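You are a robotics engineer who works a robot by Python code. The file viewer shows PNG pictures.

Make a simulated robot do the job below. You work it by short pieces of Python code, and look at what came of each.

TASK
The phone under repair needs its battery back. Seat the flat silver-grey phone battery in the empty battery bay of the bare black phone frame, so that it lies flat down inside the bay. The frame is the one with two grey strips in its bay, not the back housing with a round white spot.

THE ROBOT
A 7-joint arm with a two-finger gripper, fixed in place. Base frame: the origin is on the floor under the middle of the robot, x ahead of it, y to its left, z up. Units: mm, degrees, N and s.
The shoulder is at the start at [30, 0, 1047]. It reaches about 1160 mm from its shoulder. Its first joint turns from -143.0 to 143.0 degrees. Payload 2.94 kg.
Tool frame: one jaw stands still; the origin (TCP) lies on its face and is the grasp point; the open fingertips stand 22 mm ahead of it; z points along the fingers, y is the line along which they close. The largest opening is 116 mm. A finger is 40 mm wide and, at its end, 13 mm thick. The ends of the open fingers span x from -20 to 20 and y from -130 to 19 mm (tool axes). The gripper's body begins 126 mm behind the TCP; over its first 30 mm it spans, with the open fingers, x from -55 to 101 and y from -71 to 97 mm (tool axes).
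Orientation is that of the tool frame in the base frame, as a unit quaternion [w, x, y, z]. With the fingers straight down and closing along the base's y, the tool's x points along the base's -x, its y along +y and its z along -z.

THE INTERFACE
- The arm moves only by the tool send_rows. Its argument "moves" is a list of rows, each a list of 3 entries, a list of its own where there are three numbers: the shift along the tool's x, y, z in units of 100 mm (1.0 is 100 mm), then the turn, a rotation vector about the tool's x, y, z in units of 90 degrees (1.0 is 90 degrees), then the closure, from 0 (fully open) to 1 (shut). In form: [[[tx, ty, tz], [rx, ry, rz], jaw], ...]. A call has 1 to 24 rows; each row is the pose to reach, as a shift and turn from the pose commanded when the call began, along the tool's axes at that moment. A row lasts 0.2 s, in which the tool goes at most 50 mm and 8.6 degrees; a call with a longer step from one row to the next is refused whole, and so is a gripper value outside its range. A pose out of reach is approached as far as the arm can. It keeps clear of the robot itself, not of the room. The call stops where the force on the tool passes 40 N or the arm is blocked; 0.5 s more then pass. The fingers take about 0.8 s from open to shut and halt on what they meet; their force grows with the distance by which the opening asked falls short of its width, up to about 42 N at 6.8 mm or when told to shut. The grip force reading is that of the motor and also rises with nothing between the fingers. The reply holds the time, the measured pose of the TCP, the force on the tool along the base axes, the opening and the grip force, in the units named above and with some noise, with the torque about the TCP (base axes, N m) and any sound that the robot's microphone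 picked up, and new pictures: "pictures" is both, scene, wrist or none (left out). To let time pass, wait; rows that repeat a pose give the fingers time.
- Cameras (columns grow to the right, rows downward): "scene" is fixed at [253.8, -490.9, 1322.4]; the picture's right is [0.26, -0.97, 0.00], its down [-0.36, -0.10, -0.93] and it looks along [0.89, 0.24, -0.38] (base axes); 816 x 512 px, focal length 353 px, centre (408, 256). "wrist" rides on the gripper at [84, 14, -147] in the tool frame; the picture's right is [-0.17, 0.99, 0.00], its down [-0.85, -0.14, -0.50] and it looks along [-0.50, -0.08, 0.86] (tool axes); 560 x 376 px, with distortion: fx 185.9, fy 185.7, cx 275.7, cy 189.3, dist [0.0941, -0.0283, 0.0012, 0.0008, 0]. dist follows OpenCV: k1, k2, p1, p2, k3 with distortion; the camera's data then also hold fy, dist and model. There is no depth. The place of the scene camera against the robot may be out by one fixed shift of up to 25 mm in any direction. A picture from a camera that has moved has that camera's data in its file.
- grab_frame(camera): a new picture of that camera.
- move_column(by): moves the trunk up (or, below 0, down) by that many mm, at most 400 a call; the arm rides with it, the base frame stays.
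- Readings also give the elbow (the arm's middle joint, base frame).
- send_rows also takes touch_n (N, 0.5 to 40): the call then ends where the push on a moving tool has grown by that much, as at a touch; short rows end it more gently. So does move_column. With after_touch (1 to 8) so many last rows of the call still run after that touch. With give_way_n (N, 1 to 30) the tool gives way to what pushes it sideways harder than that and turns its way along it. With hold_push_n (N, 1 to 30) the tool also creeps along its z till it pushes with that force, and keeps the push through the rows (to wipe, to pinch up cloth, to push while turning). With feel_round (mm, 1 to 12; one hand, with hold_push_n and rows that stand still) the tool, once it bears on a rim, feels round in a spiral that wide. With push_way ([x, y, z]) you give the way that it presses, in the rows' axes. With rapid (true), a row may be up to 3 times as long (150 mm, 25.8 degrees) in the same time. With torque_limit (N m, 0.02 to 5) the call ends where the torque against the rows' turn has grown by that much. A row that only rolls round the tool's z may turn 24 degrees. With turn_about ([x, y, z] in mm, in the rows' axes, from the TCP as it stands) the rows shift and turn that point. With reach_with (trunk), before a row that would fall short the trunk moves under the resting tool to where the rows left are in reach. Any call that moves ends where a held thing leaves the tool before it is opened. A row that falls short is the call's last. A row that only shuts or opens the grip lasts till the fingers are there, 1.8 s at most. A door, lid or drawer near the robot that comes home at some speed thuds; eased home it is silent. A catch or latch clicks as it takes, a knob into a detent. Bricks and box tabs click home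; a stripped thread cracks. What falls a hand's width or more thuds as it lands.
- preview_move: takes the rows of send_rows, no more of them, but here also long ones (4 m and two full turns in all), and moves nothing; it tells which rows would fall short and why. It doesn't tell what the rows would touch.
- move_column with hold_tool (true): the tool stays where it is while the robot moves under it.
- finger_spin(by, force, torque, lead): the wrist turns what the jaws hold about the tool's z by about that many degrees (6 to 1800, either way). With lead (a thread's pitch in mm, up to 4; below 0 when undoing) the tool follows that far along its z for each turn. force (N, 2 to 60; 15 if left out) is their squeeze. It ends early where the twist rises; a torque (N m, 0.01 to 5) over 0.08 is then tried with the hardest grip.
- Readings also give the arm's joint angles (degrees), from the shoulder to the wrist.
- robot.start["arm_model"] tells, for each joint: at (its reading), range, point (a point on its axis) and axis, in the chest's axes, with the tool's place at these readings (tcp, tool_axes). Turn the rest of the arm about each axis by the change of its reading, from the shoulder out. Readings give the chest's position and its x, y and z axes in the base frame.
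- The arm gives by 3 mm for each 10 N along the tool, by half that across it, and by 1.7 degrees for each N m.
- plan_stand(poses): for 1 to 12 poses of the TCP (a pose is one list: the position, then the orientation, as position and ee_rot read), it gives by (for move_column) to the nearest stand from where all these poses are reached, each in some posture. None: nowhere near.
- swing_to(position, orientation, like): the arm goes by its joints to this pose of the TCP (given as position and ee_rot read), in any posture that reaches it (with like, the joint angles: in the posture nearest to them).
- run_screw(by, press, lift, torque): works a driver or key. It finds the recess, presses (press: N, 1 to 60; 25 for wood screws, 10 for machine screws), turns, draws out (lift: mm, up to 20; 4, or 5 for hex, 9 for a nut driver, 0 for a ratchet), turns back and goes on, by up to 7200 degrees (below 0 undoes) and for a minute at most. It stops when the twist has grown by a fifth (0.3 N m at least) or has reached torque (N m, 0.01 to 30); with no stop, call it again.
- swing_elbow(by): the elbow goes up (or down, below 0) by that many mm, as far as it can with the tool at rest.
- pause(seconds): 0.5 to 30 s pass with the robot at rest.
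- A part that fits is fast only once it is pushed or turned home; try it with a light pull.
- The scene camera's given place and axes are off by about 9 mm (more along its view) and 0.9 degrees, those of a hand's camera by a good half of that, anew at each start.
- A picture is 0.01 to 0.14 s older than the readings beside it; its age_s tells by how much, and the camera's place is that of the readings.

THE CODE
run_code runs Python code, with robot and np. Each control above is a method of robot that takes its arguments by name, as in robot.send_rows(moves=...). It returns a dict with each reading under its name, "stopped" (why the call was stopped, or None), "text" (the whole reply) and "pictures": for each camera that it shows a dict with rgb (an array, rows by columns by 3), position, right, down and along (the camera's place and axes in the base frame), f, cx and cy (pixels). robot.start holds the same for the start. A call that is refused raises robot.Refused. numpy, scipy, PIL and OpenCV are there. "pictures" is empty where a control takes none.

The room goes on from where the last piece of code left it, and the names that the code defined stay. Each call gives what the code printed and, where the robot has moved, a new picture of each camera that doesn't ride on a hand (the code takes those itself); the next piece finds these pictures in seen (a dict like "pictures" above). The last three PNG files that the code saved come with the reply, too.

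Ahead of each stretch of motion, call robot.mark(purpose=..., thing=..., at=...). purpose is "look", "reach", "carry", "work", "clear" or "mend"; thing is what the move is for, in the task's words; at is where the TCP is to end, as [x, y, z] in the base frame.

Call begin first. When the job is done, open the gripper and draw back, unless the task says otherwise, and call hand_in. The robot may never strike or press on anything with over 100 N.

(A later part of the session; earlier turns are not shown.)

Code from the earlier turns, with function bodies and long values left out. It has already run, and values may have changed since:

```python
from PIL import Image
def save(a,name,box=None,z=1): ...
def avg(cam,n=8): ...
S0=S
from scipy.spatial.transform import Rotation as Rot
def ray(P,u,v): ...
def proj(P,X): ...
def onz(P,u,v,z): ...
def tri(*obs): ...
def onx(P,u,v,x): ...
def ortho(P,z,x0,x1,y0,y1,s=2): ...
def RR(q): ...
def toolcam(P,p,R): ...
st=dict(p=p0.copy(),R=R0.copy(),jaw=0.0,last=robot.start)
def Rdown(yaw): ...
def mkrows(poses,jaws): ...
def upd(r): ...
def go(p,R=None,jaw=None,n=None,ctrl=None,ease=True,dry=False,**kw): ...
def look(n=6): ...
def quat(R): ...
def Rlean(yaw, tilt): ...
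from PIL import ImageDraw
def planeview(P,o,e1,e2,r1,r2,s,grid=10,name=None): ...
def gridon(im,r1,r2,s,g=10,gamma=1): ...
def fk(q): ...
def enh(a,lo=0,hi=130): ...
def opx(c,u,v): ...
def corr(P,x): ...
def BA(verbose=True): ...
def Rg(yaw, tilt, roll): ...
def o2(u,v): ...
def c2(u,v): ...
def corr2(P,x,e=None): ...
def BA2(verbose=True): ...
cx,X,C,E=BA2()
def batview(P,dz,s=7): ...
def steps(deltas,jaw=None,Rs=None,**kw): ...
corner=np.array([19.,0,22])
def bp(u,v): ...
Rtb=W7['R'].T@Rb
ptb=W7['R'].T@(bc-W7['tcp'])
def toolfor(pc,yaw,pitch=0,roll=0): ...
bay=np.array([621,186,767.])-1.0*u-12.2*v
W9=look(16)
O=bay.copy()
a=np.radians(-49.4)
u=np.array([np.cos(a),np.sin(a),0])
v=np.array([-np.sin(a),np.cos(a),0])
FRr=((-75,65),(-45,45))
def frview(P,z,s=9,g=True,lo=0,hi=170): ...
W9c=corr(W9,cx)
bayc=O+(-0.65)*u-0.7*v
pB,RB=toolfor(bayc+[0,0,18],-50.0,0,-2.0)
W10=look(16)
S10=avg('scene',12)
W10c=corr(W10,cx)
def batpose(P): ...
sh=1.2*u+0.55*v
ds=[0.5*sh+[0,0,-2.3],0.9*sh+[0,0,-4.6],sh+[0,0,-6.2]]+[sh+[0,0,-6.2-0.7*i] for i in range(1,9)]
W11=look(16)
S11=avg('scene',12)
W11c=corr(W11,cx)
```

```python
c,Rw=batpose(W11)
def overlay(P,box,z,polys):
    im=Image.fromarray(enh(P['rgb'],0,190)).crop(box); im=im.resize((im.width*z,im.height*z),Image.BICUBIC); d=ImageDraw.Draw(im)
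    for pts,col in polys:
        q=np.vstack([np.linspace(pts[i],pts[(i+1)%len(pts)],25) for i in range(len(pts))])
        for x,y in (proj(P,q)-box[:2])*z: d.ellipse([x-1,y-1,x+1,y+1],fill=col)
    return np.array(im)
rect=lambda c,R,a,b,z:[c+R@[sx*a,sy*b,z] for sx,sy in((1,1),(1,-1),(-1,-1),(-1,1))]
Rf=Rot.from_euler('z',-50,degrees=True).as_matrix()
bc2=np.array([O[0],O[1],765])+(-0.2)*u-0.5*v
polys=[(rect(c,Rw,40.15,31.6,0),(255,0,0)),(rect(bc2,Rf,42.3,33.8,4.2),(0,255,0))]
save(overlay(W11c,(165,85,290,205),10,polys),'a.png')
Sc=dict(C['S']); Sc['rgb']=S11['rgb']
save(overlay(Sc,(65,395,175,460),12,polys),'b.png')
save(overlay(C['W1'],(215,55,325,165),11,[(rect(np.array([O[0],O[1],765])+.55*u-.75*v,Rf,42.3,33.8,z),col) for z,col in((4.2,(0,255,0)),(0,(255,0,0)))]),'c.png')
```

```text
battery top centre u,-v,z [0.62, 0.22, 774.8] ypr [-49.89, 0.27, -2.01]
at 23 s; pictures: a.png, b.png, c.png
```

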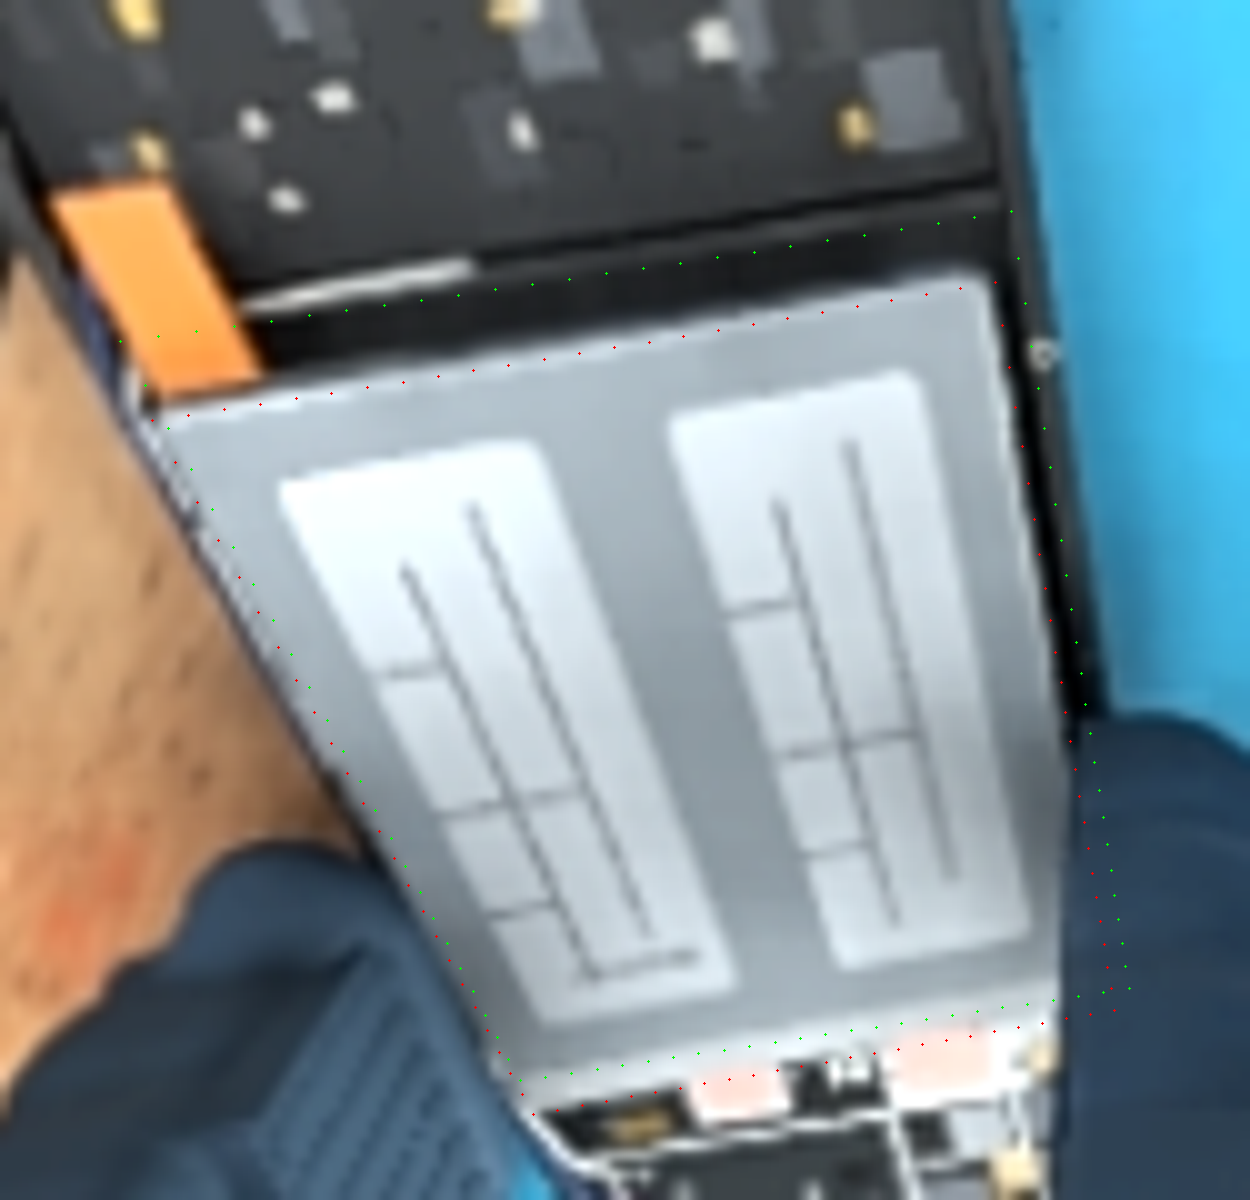

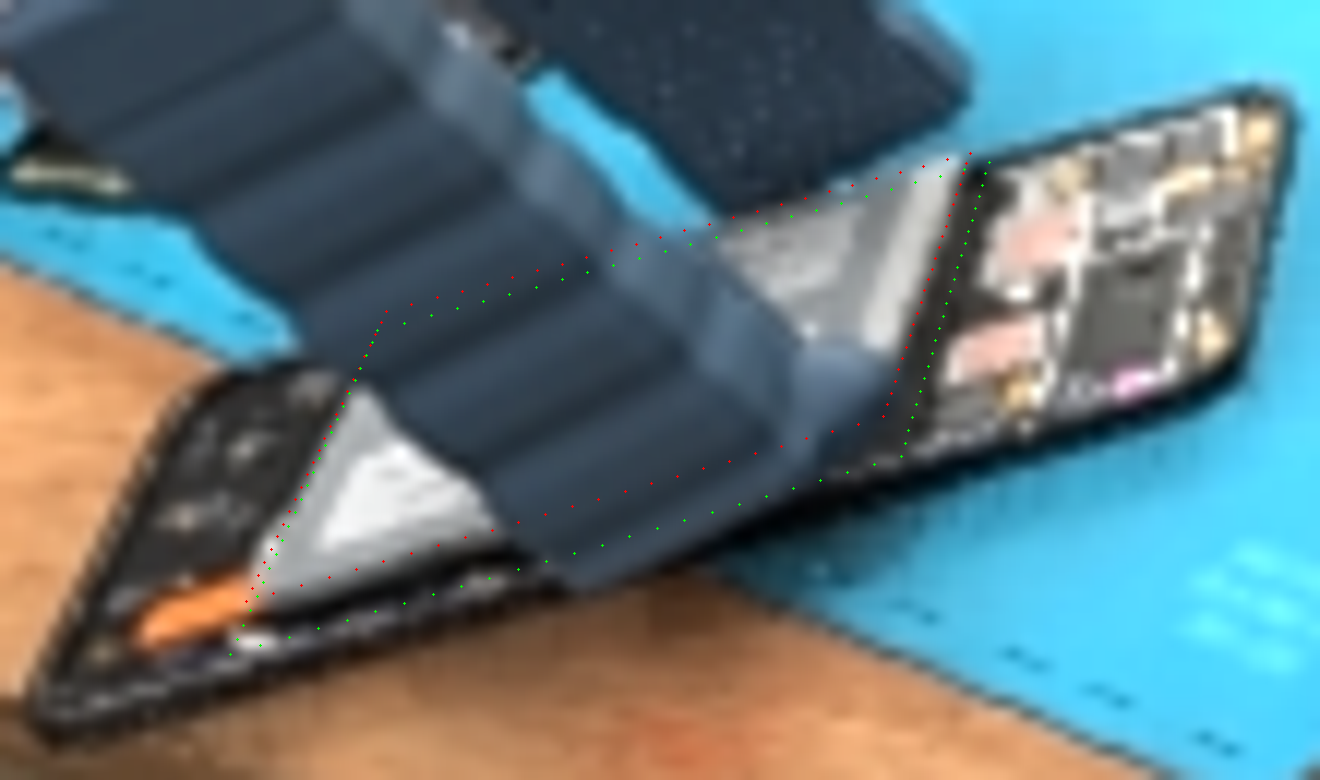

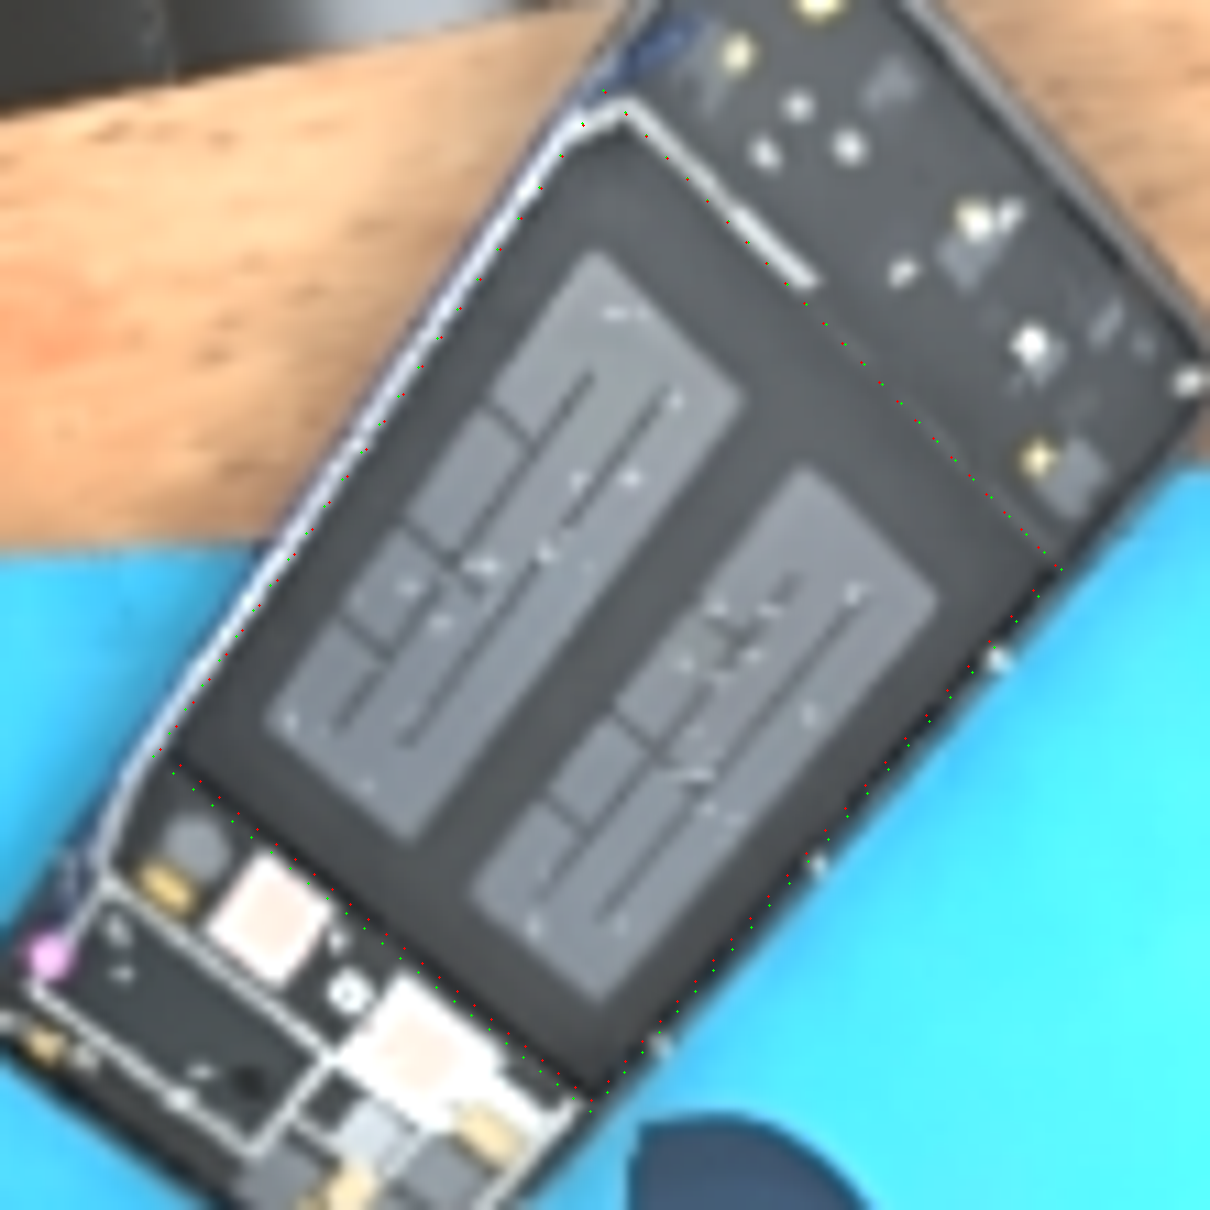

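```python
r=steps([-0.7*u+[0,0,.4],-1.3*u+[0,0,.3],-1.3*u+[0,0,0.0]])
W12=look(16); S12=avg('scene',12); W12c=corr(W12,cx)
c,Rw=batpose(W12); print('corner',W12['tcp']+W12['R']@corner,'roller',W12['tcp']+W12['R']@[17.5,-70,12.5])
save(frview(W12c,769.5),'a.png')
bc2=np.array([O[0],O[1],765])+(-0.7)*u-0.7*v
polys=[(rect(c,Rw,40.15,31.6,0),(255,0,0)),(rect(bc2,Rf,41.8,33.8,3.5),(0,255,0))]
save(overlay(W12c,(165,85,290,205),10,polys),'b.png')
```

```text
{'t': 23.5, 'stopped': None, 'position': [645.9, 186.1, 797.0], 'ee_rot': [0.146, 0.401, 0.904, -0.037], 'ft_force': [0.1, -0.8, 0.5], 'wrist_torque': [0.0, 0.01, 0.05], 'opening': 61.0, 'gripper_force': 22.8, 'joint angles': [-20.3, 22.8, -4.0, 17.6, -22.5, 11.9, 93.5]}
battery top centre u,-v,z [0.11, 0.05, 774.8] ypr [-49.89, 0.27, -2.01]
corner [639.  195.6 770.4] roller [586.2 149.  776.4]
at 24 s; pictures: scene, a.png, b.png
```

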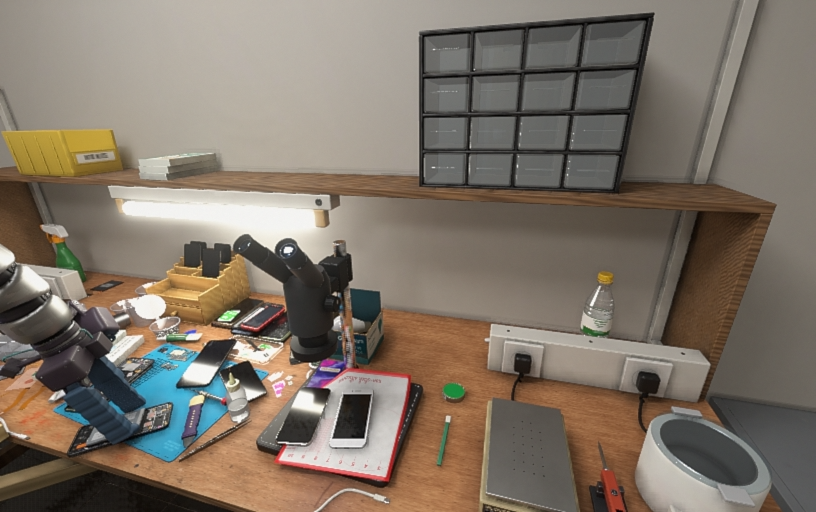

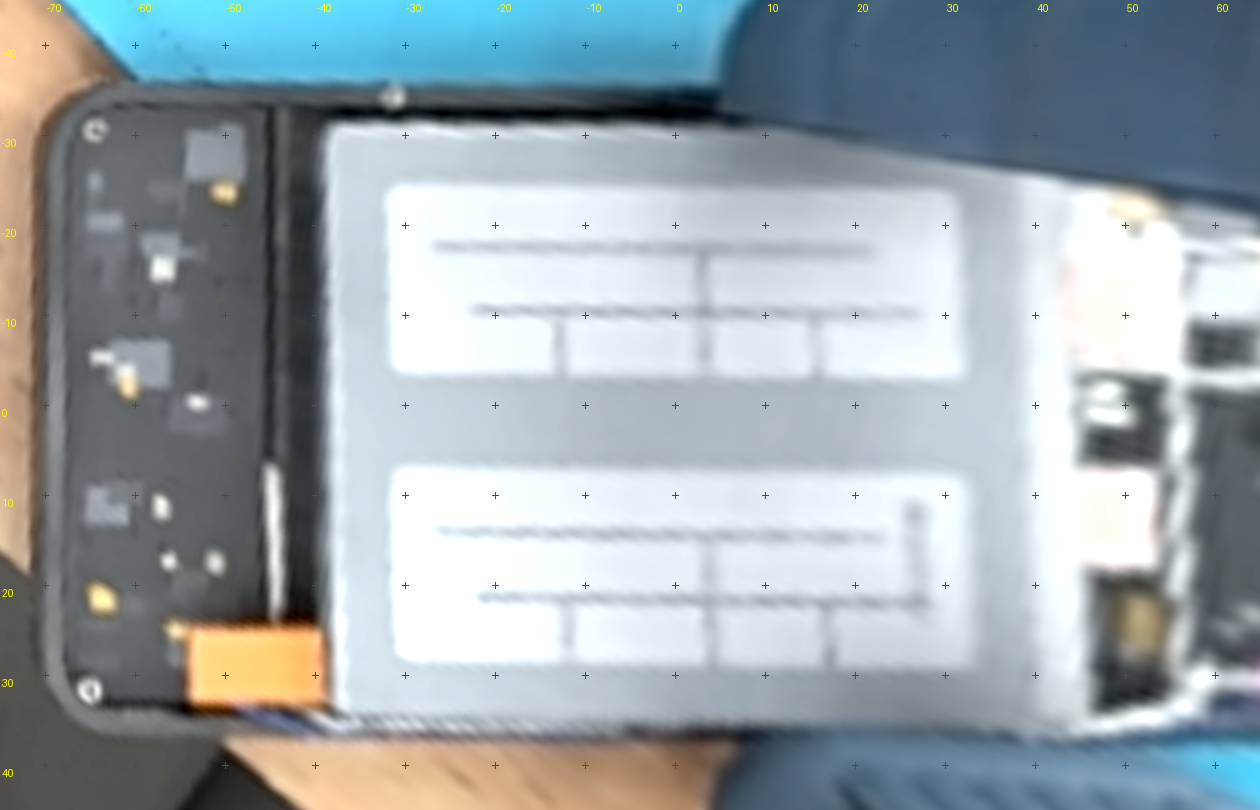

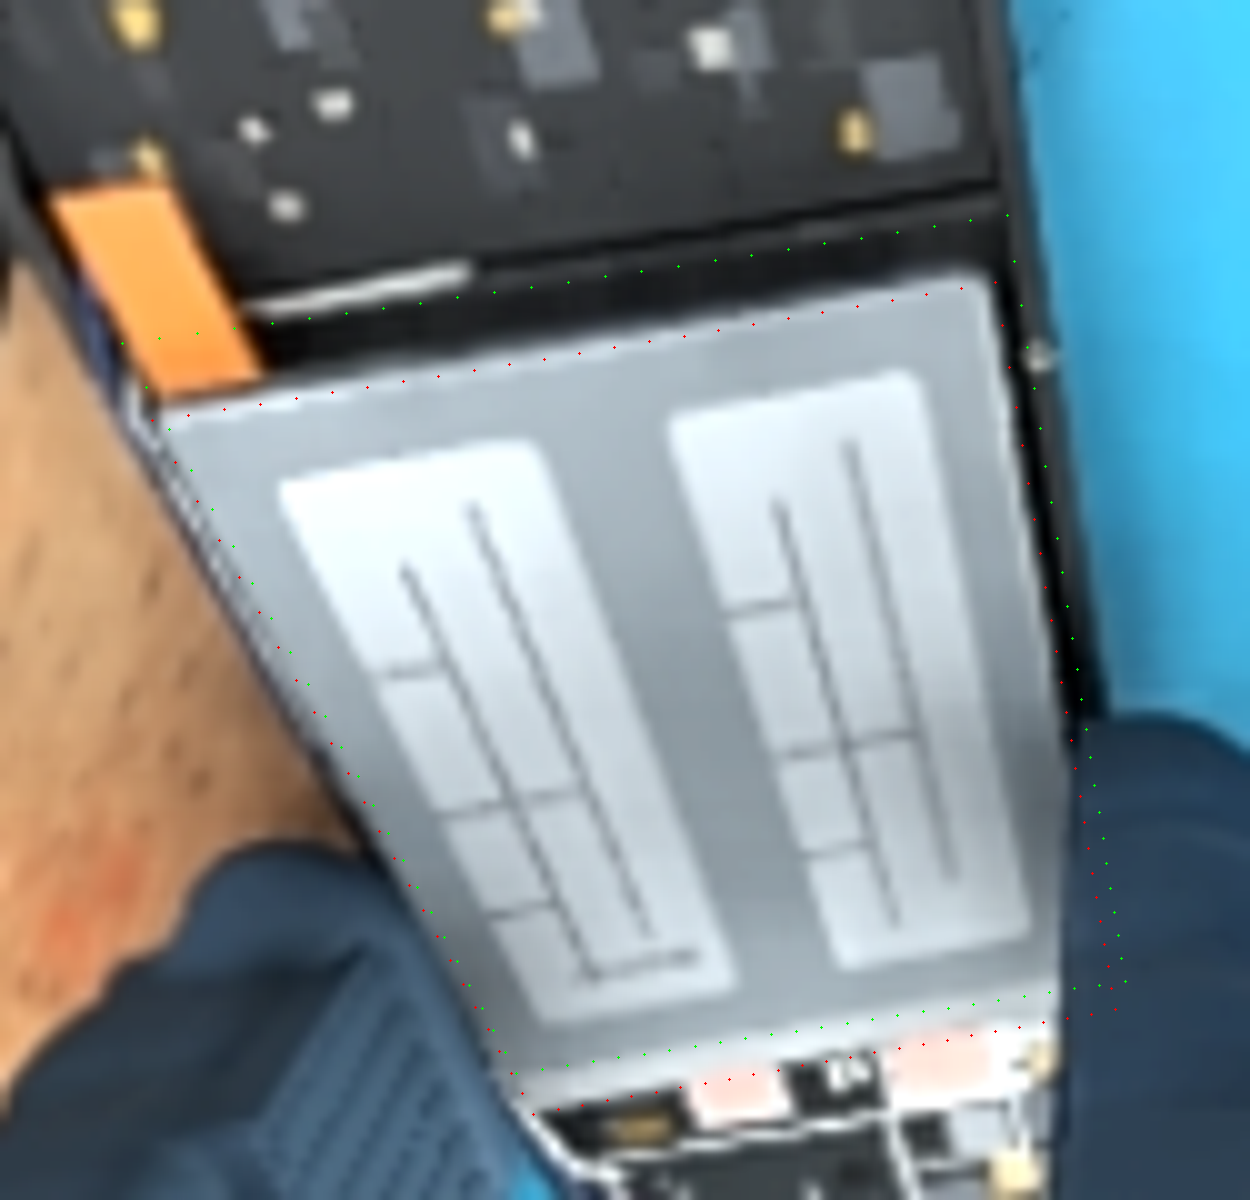

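```python
d=-0.9*u
r=steps([d*0.6,d,d,d,d,d],jaw=[.5,.5,.5,.5,.45,.45])
W13=look(16); S13=avg('scene',12); W13c=corr(W13,cx)
c,Rw=batpose(W13)
save(frview(W13c,768.5),'a.png')
save(W13['rgb'],'w2.png',(140,40,320,220),6.5)
save(S13['rgb'],'s1.png',(55,370,195,470),8)
```

```text
{'t': 25.2, 'stopped': None, 'position': [645.0, 186.8, 797.4], 'ee_rot': [0.149, 0.401, 0.903, -0.036], 'ft_force': [0.1, 0.8, 1.9], 'wrist_torque': [0.03, 0.01, -0.03], 'opening': 63.9, 'gripper_force': 0.0, 'joint angles': [-20.1, 22.8, -4.2, 17.7, -22.8, 11.8, 94.1]}
battery top centre u,-v,z [-0.91, 0.17, 774.98] ypr [-49.91, -0.0, -1.75]
at 25 s; pictures: scene, a.png, w2.png, s1.png
```

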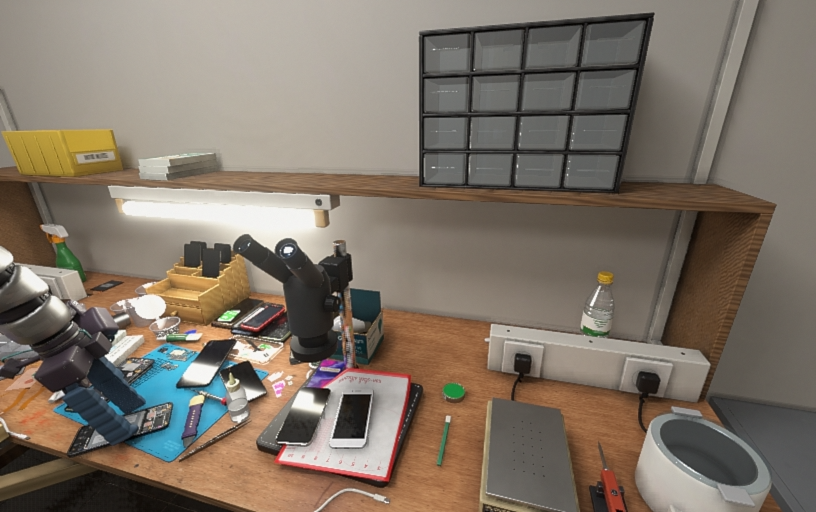

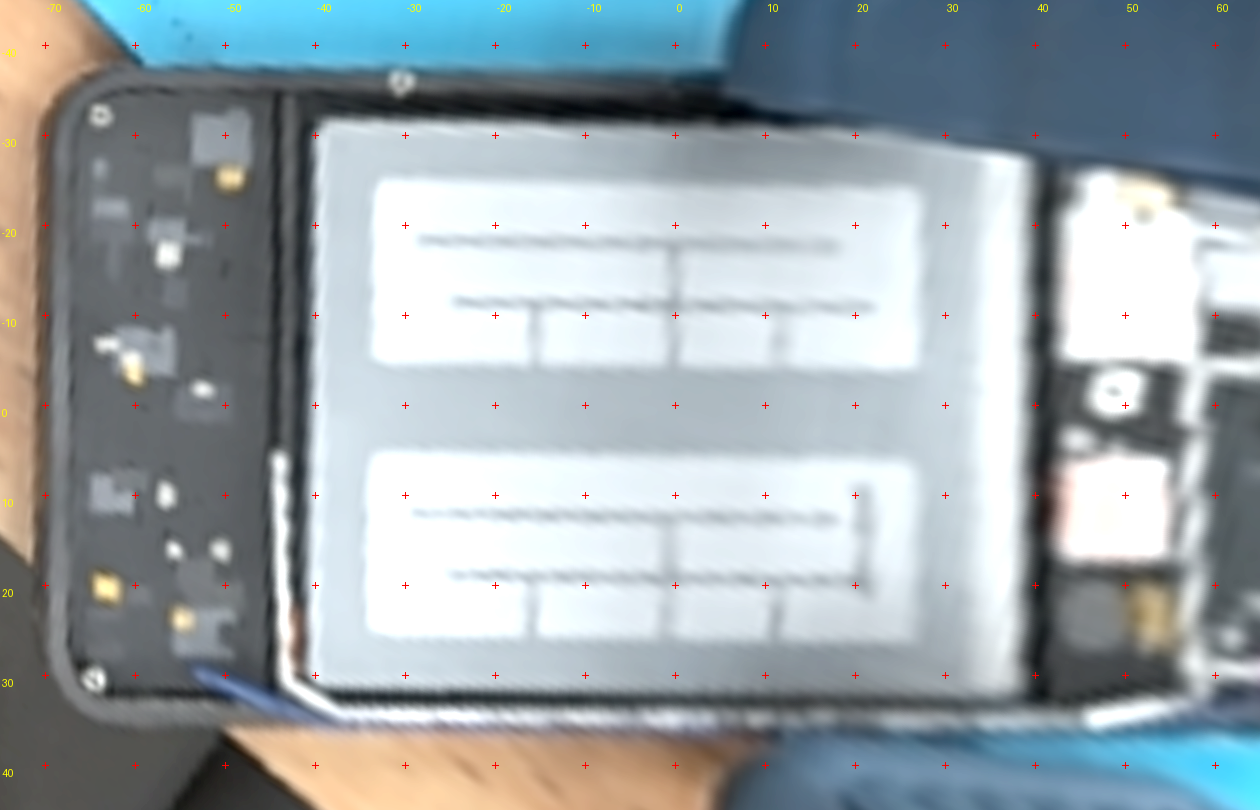

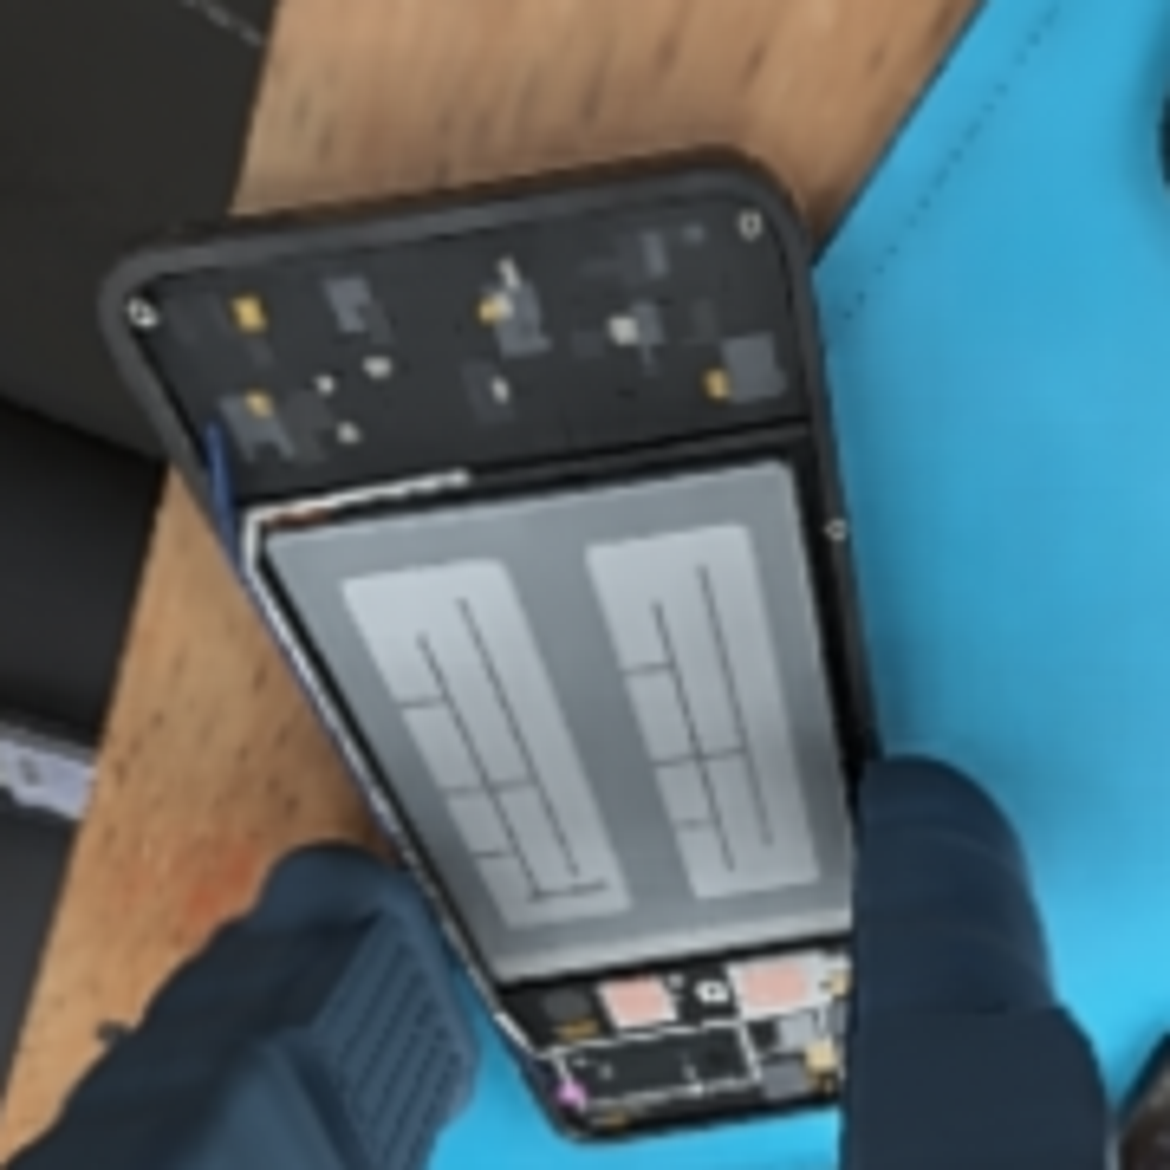

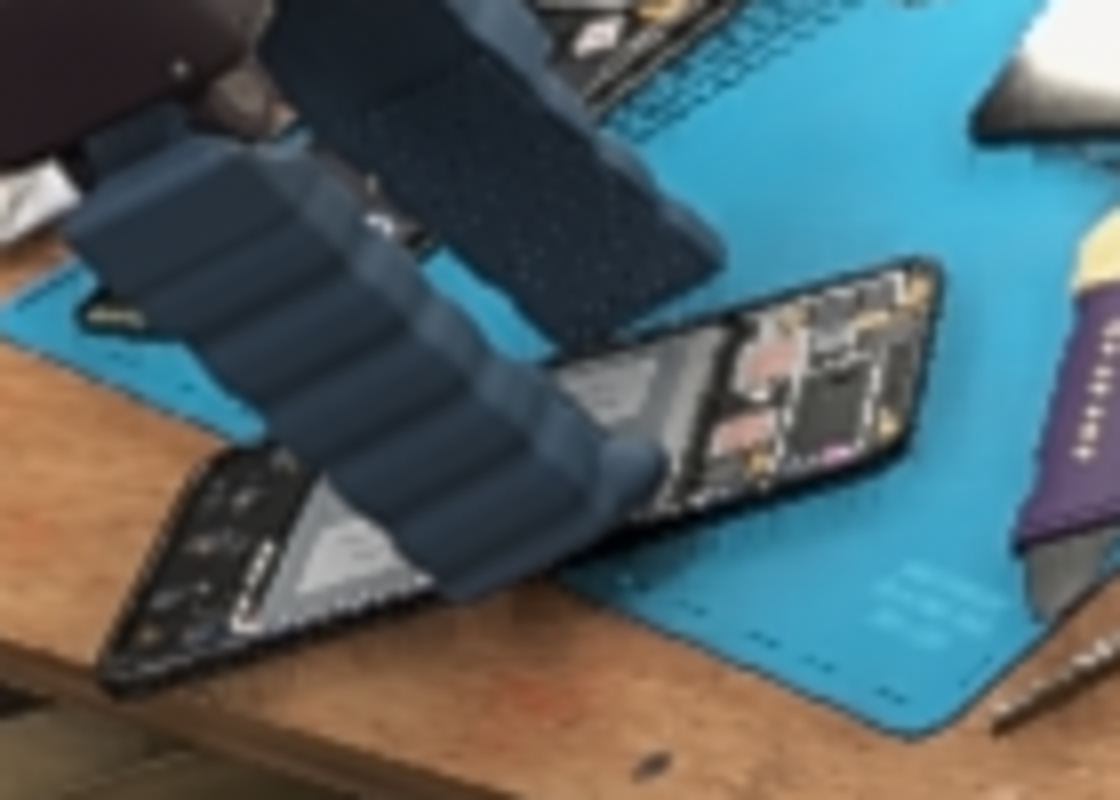

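```python
pE=st['p']+np.array([-25,25,125])
print(go(pE,jaw=0.0,n=8,ctrl=st['p']+[0,0,70],dry=True))
robot.mark(purpose='clear',thing='phone battery',at=pE.round(1).tolist())
p_=st['p'].copy(); ctrl=p_+[0,0,70]; n=9; poses=[];jaws=[]
for i in range(1,n+1):
    t=i/n; s=3*t*t-2*t**3
    poses.append(((1-s)**2*p_+2*s*(1-s)*ctrl+s*s*pE,st['R'])); jaws.append(0.45 if i<2 else max(0,0.45*(1-(i-1)/6)))
r=robot.send_rows(moves=mkrows(poses,jaws)); st['jaw']=0; upd(r)
W14=look(16); S14=avg('scene',16); W14c=corr(W14,cx)
Sc=dict(C['S']); Sc['rgb']=S14['rgb']
save(np.vstack([frview(Sc,768,7,lo=0,hi=220),frview(W14c,768,7,lo=0,hi=255)]),'a.png')
save(np.hstack([S0['rgb'][325:470,50:290],S14['rgb'][325:470,50:290]]),'b.png',None,3.2)
save(W14['rgb'],'w1.png',None,2.4)
```

```text
every row is in reach
{'t': 27.5, 'stopped': None, 'position': [617.7, 211.8, 919.7], 'ee_rot': [0.147, 0.402, 0.903, -0.037], 'ft_force': [-0.4, 0.4, 0.9], 'wrist_torque': [0.02, 0.01, -0.02], 'opening': 116.3, 'gripper_force': 0.2, 'joint angles': [-25.0, 17.6, -3.2, 19.2, -17.6, 15.0, 90.2]}
at 27 s; pictures: scene, a.png, b.png, w1.png
```

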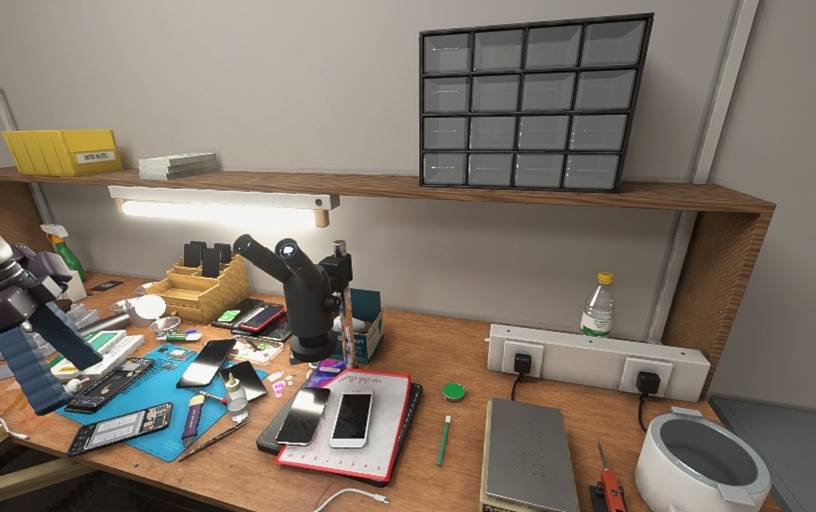

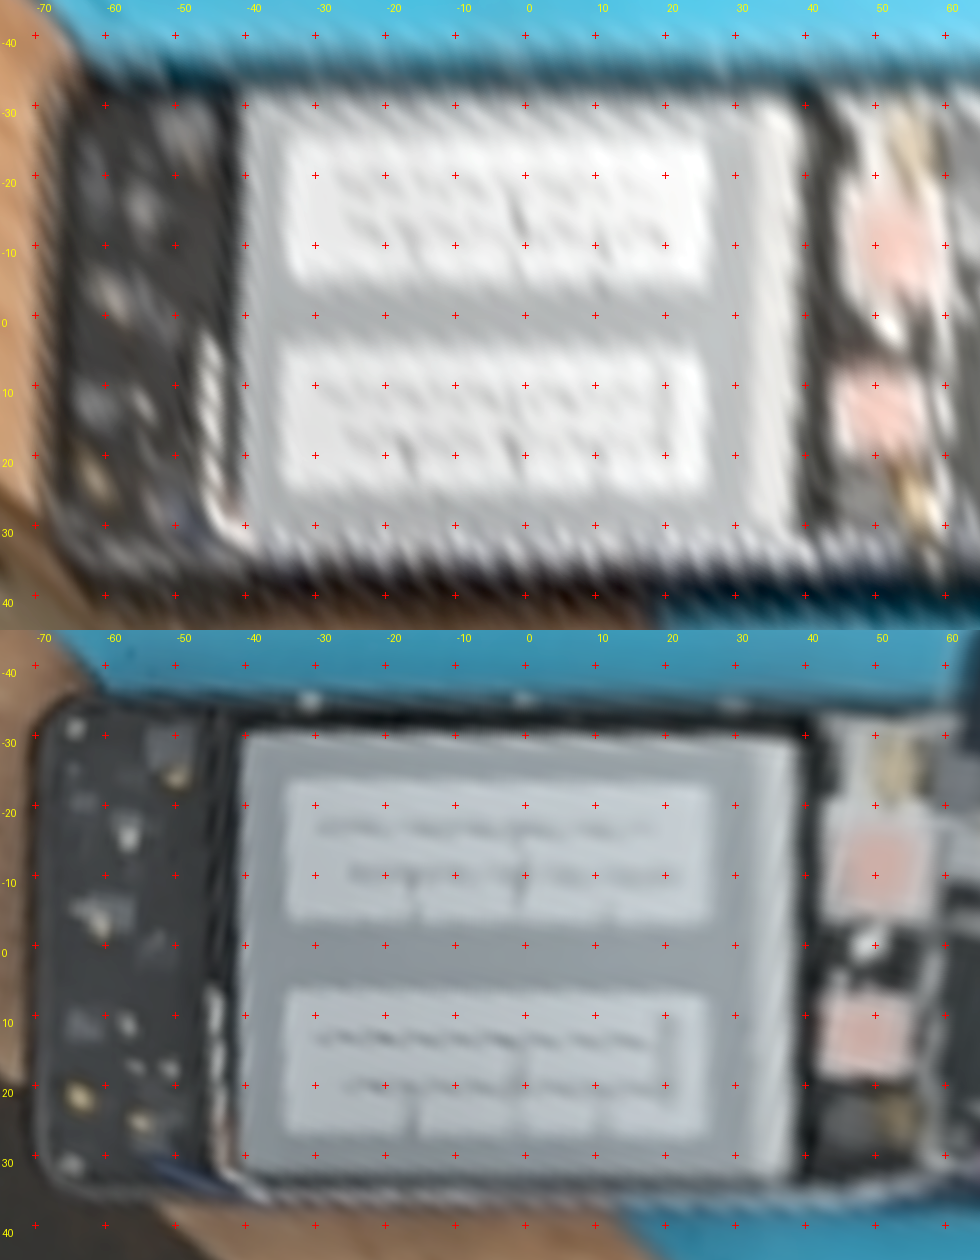

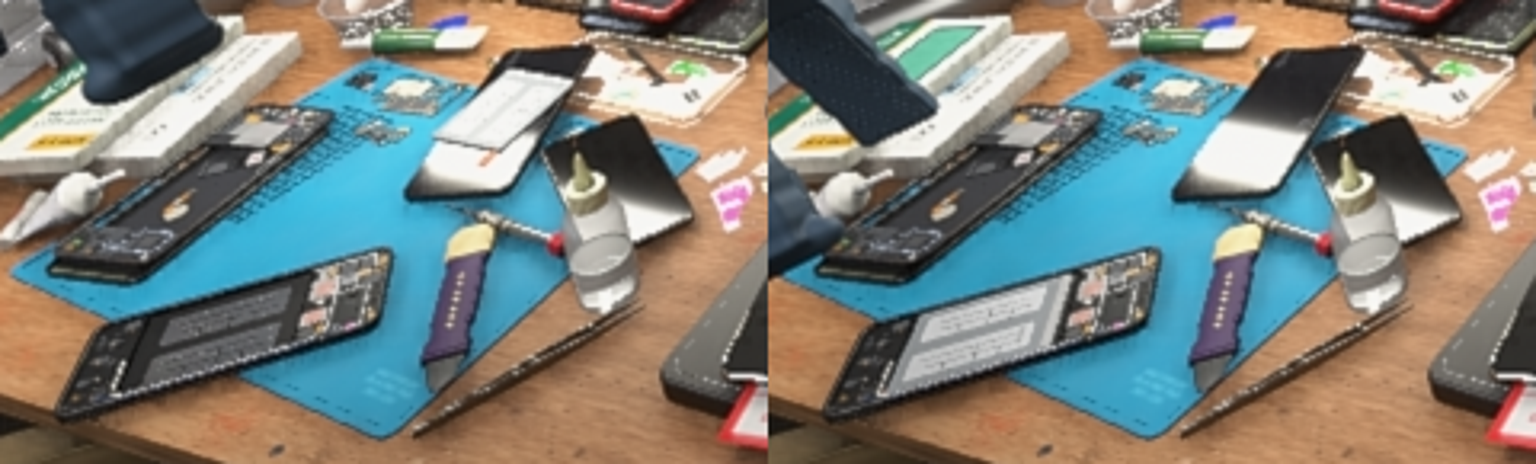

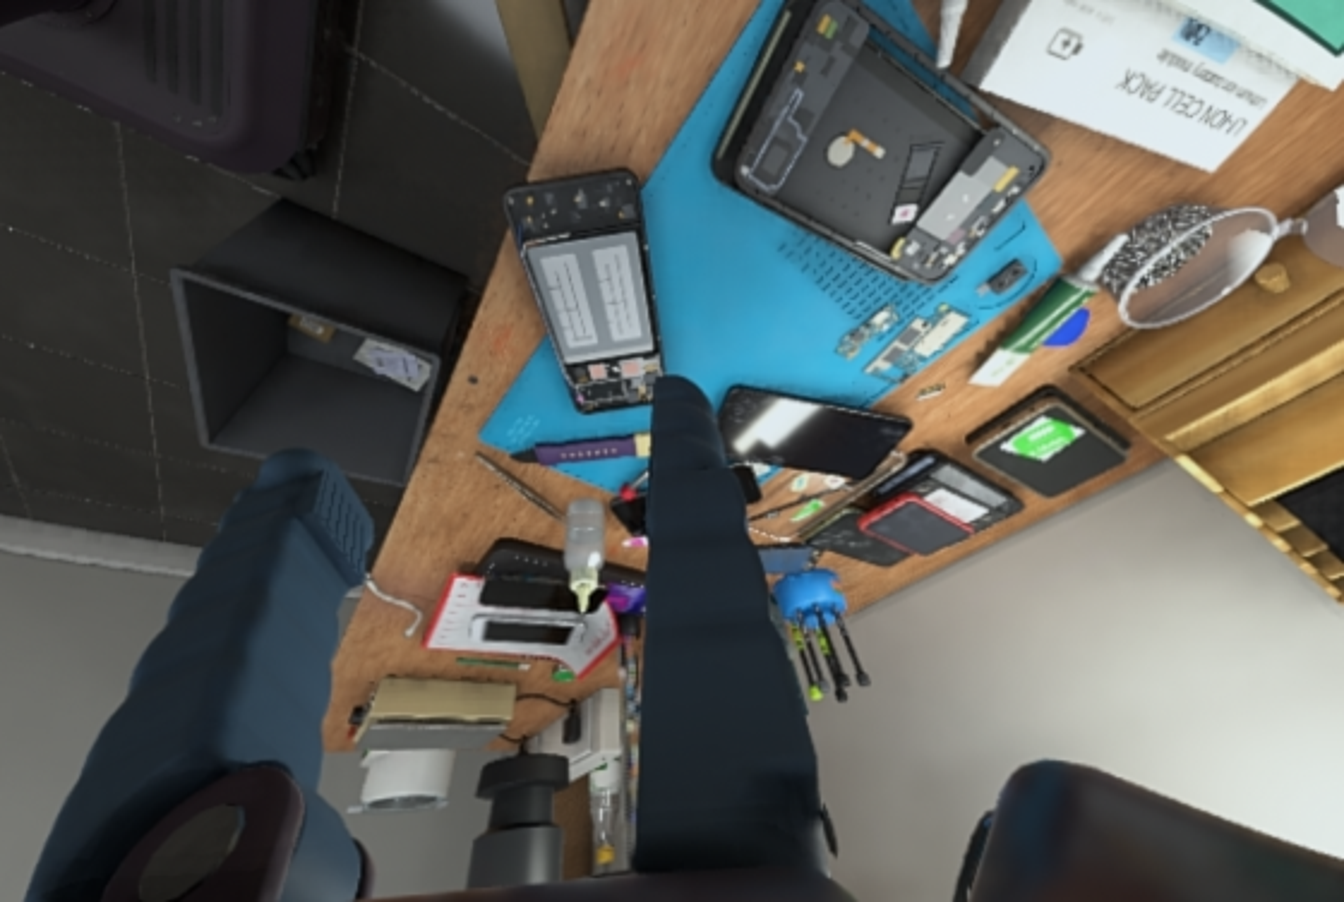

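Request:
hand_in()

```text
Handed in.
```

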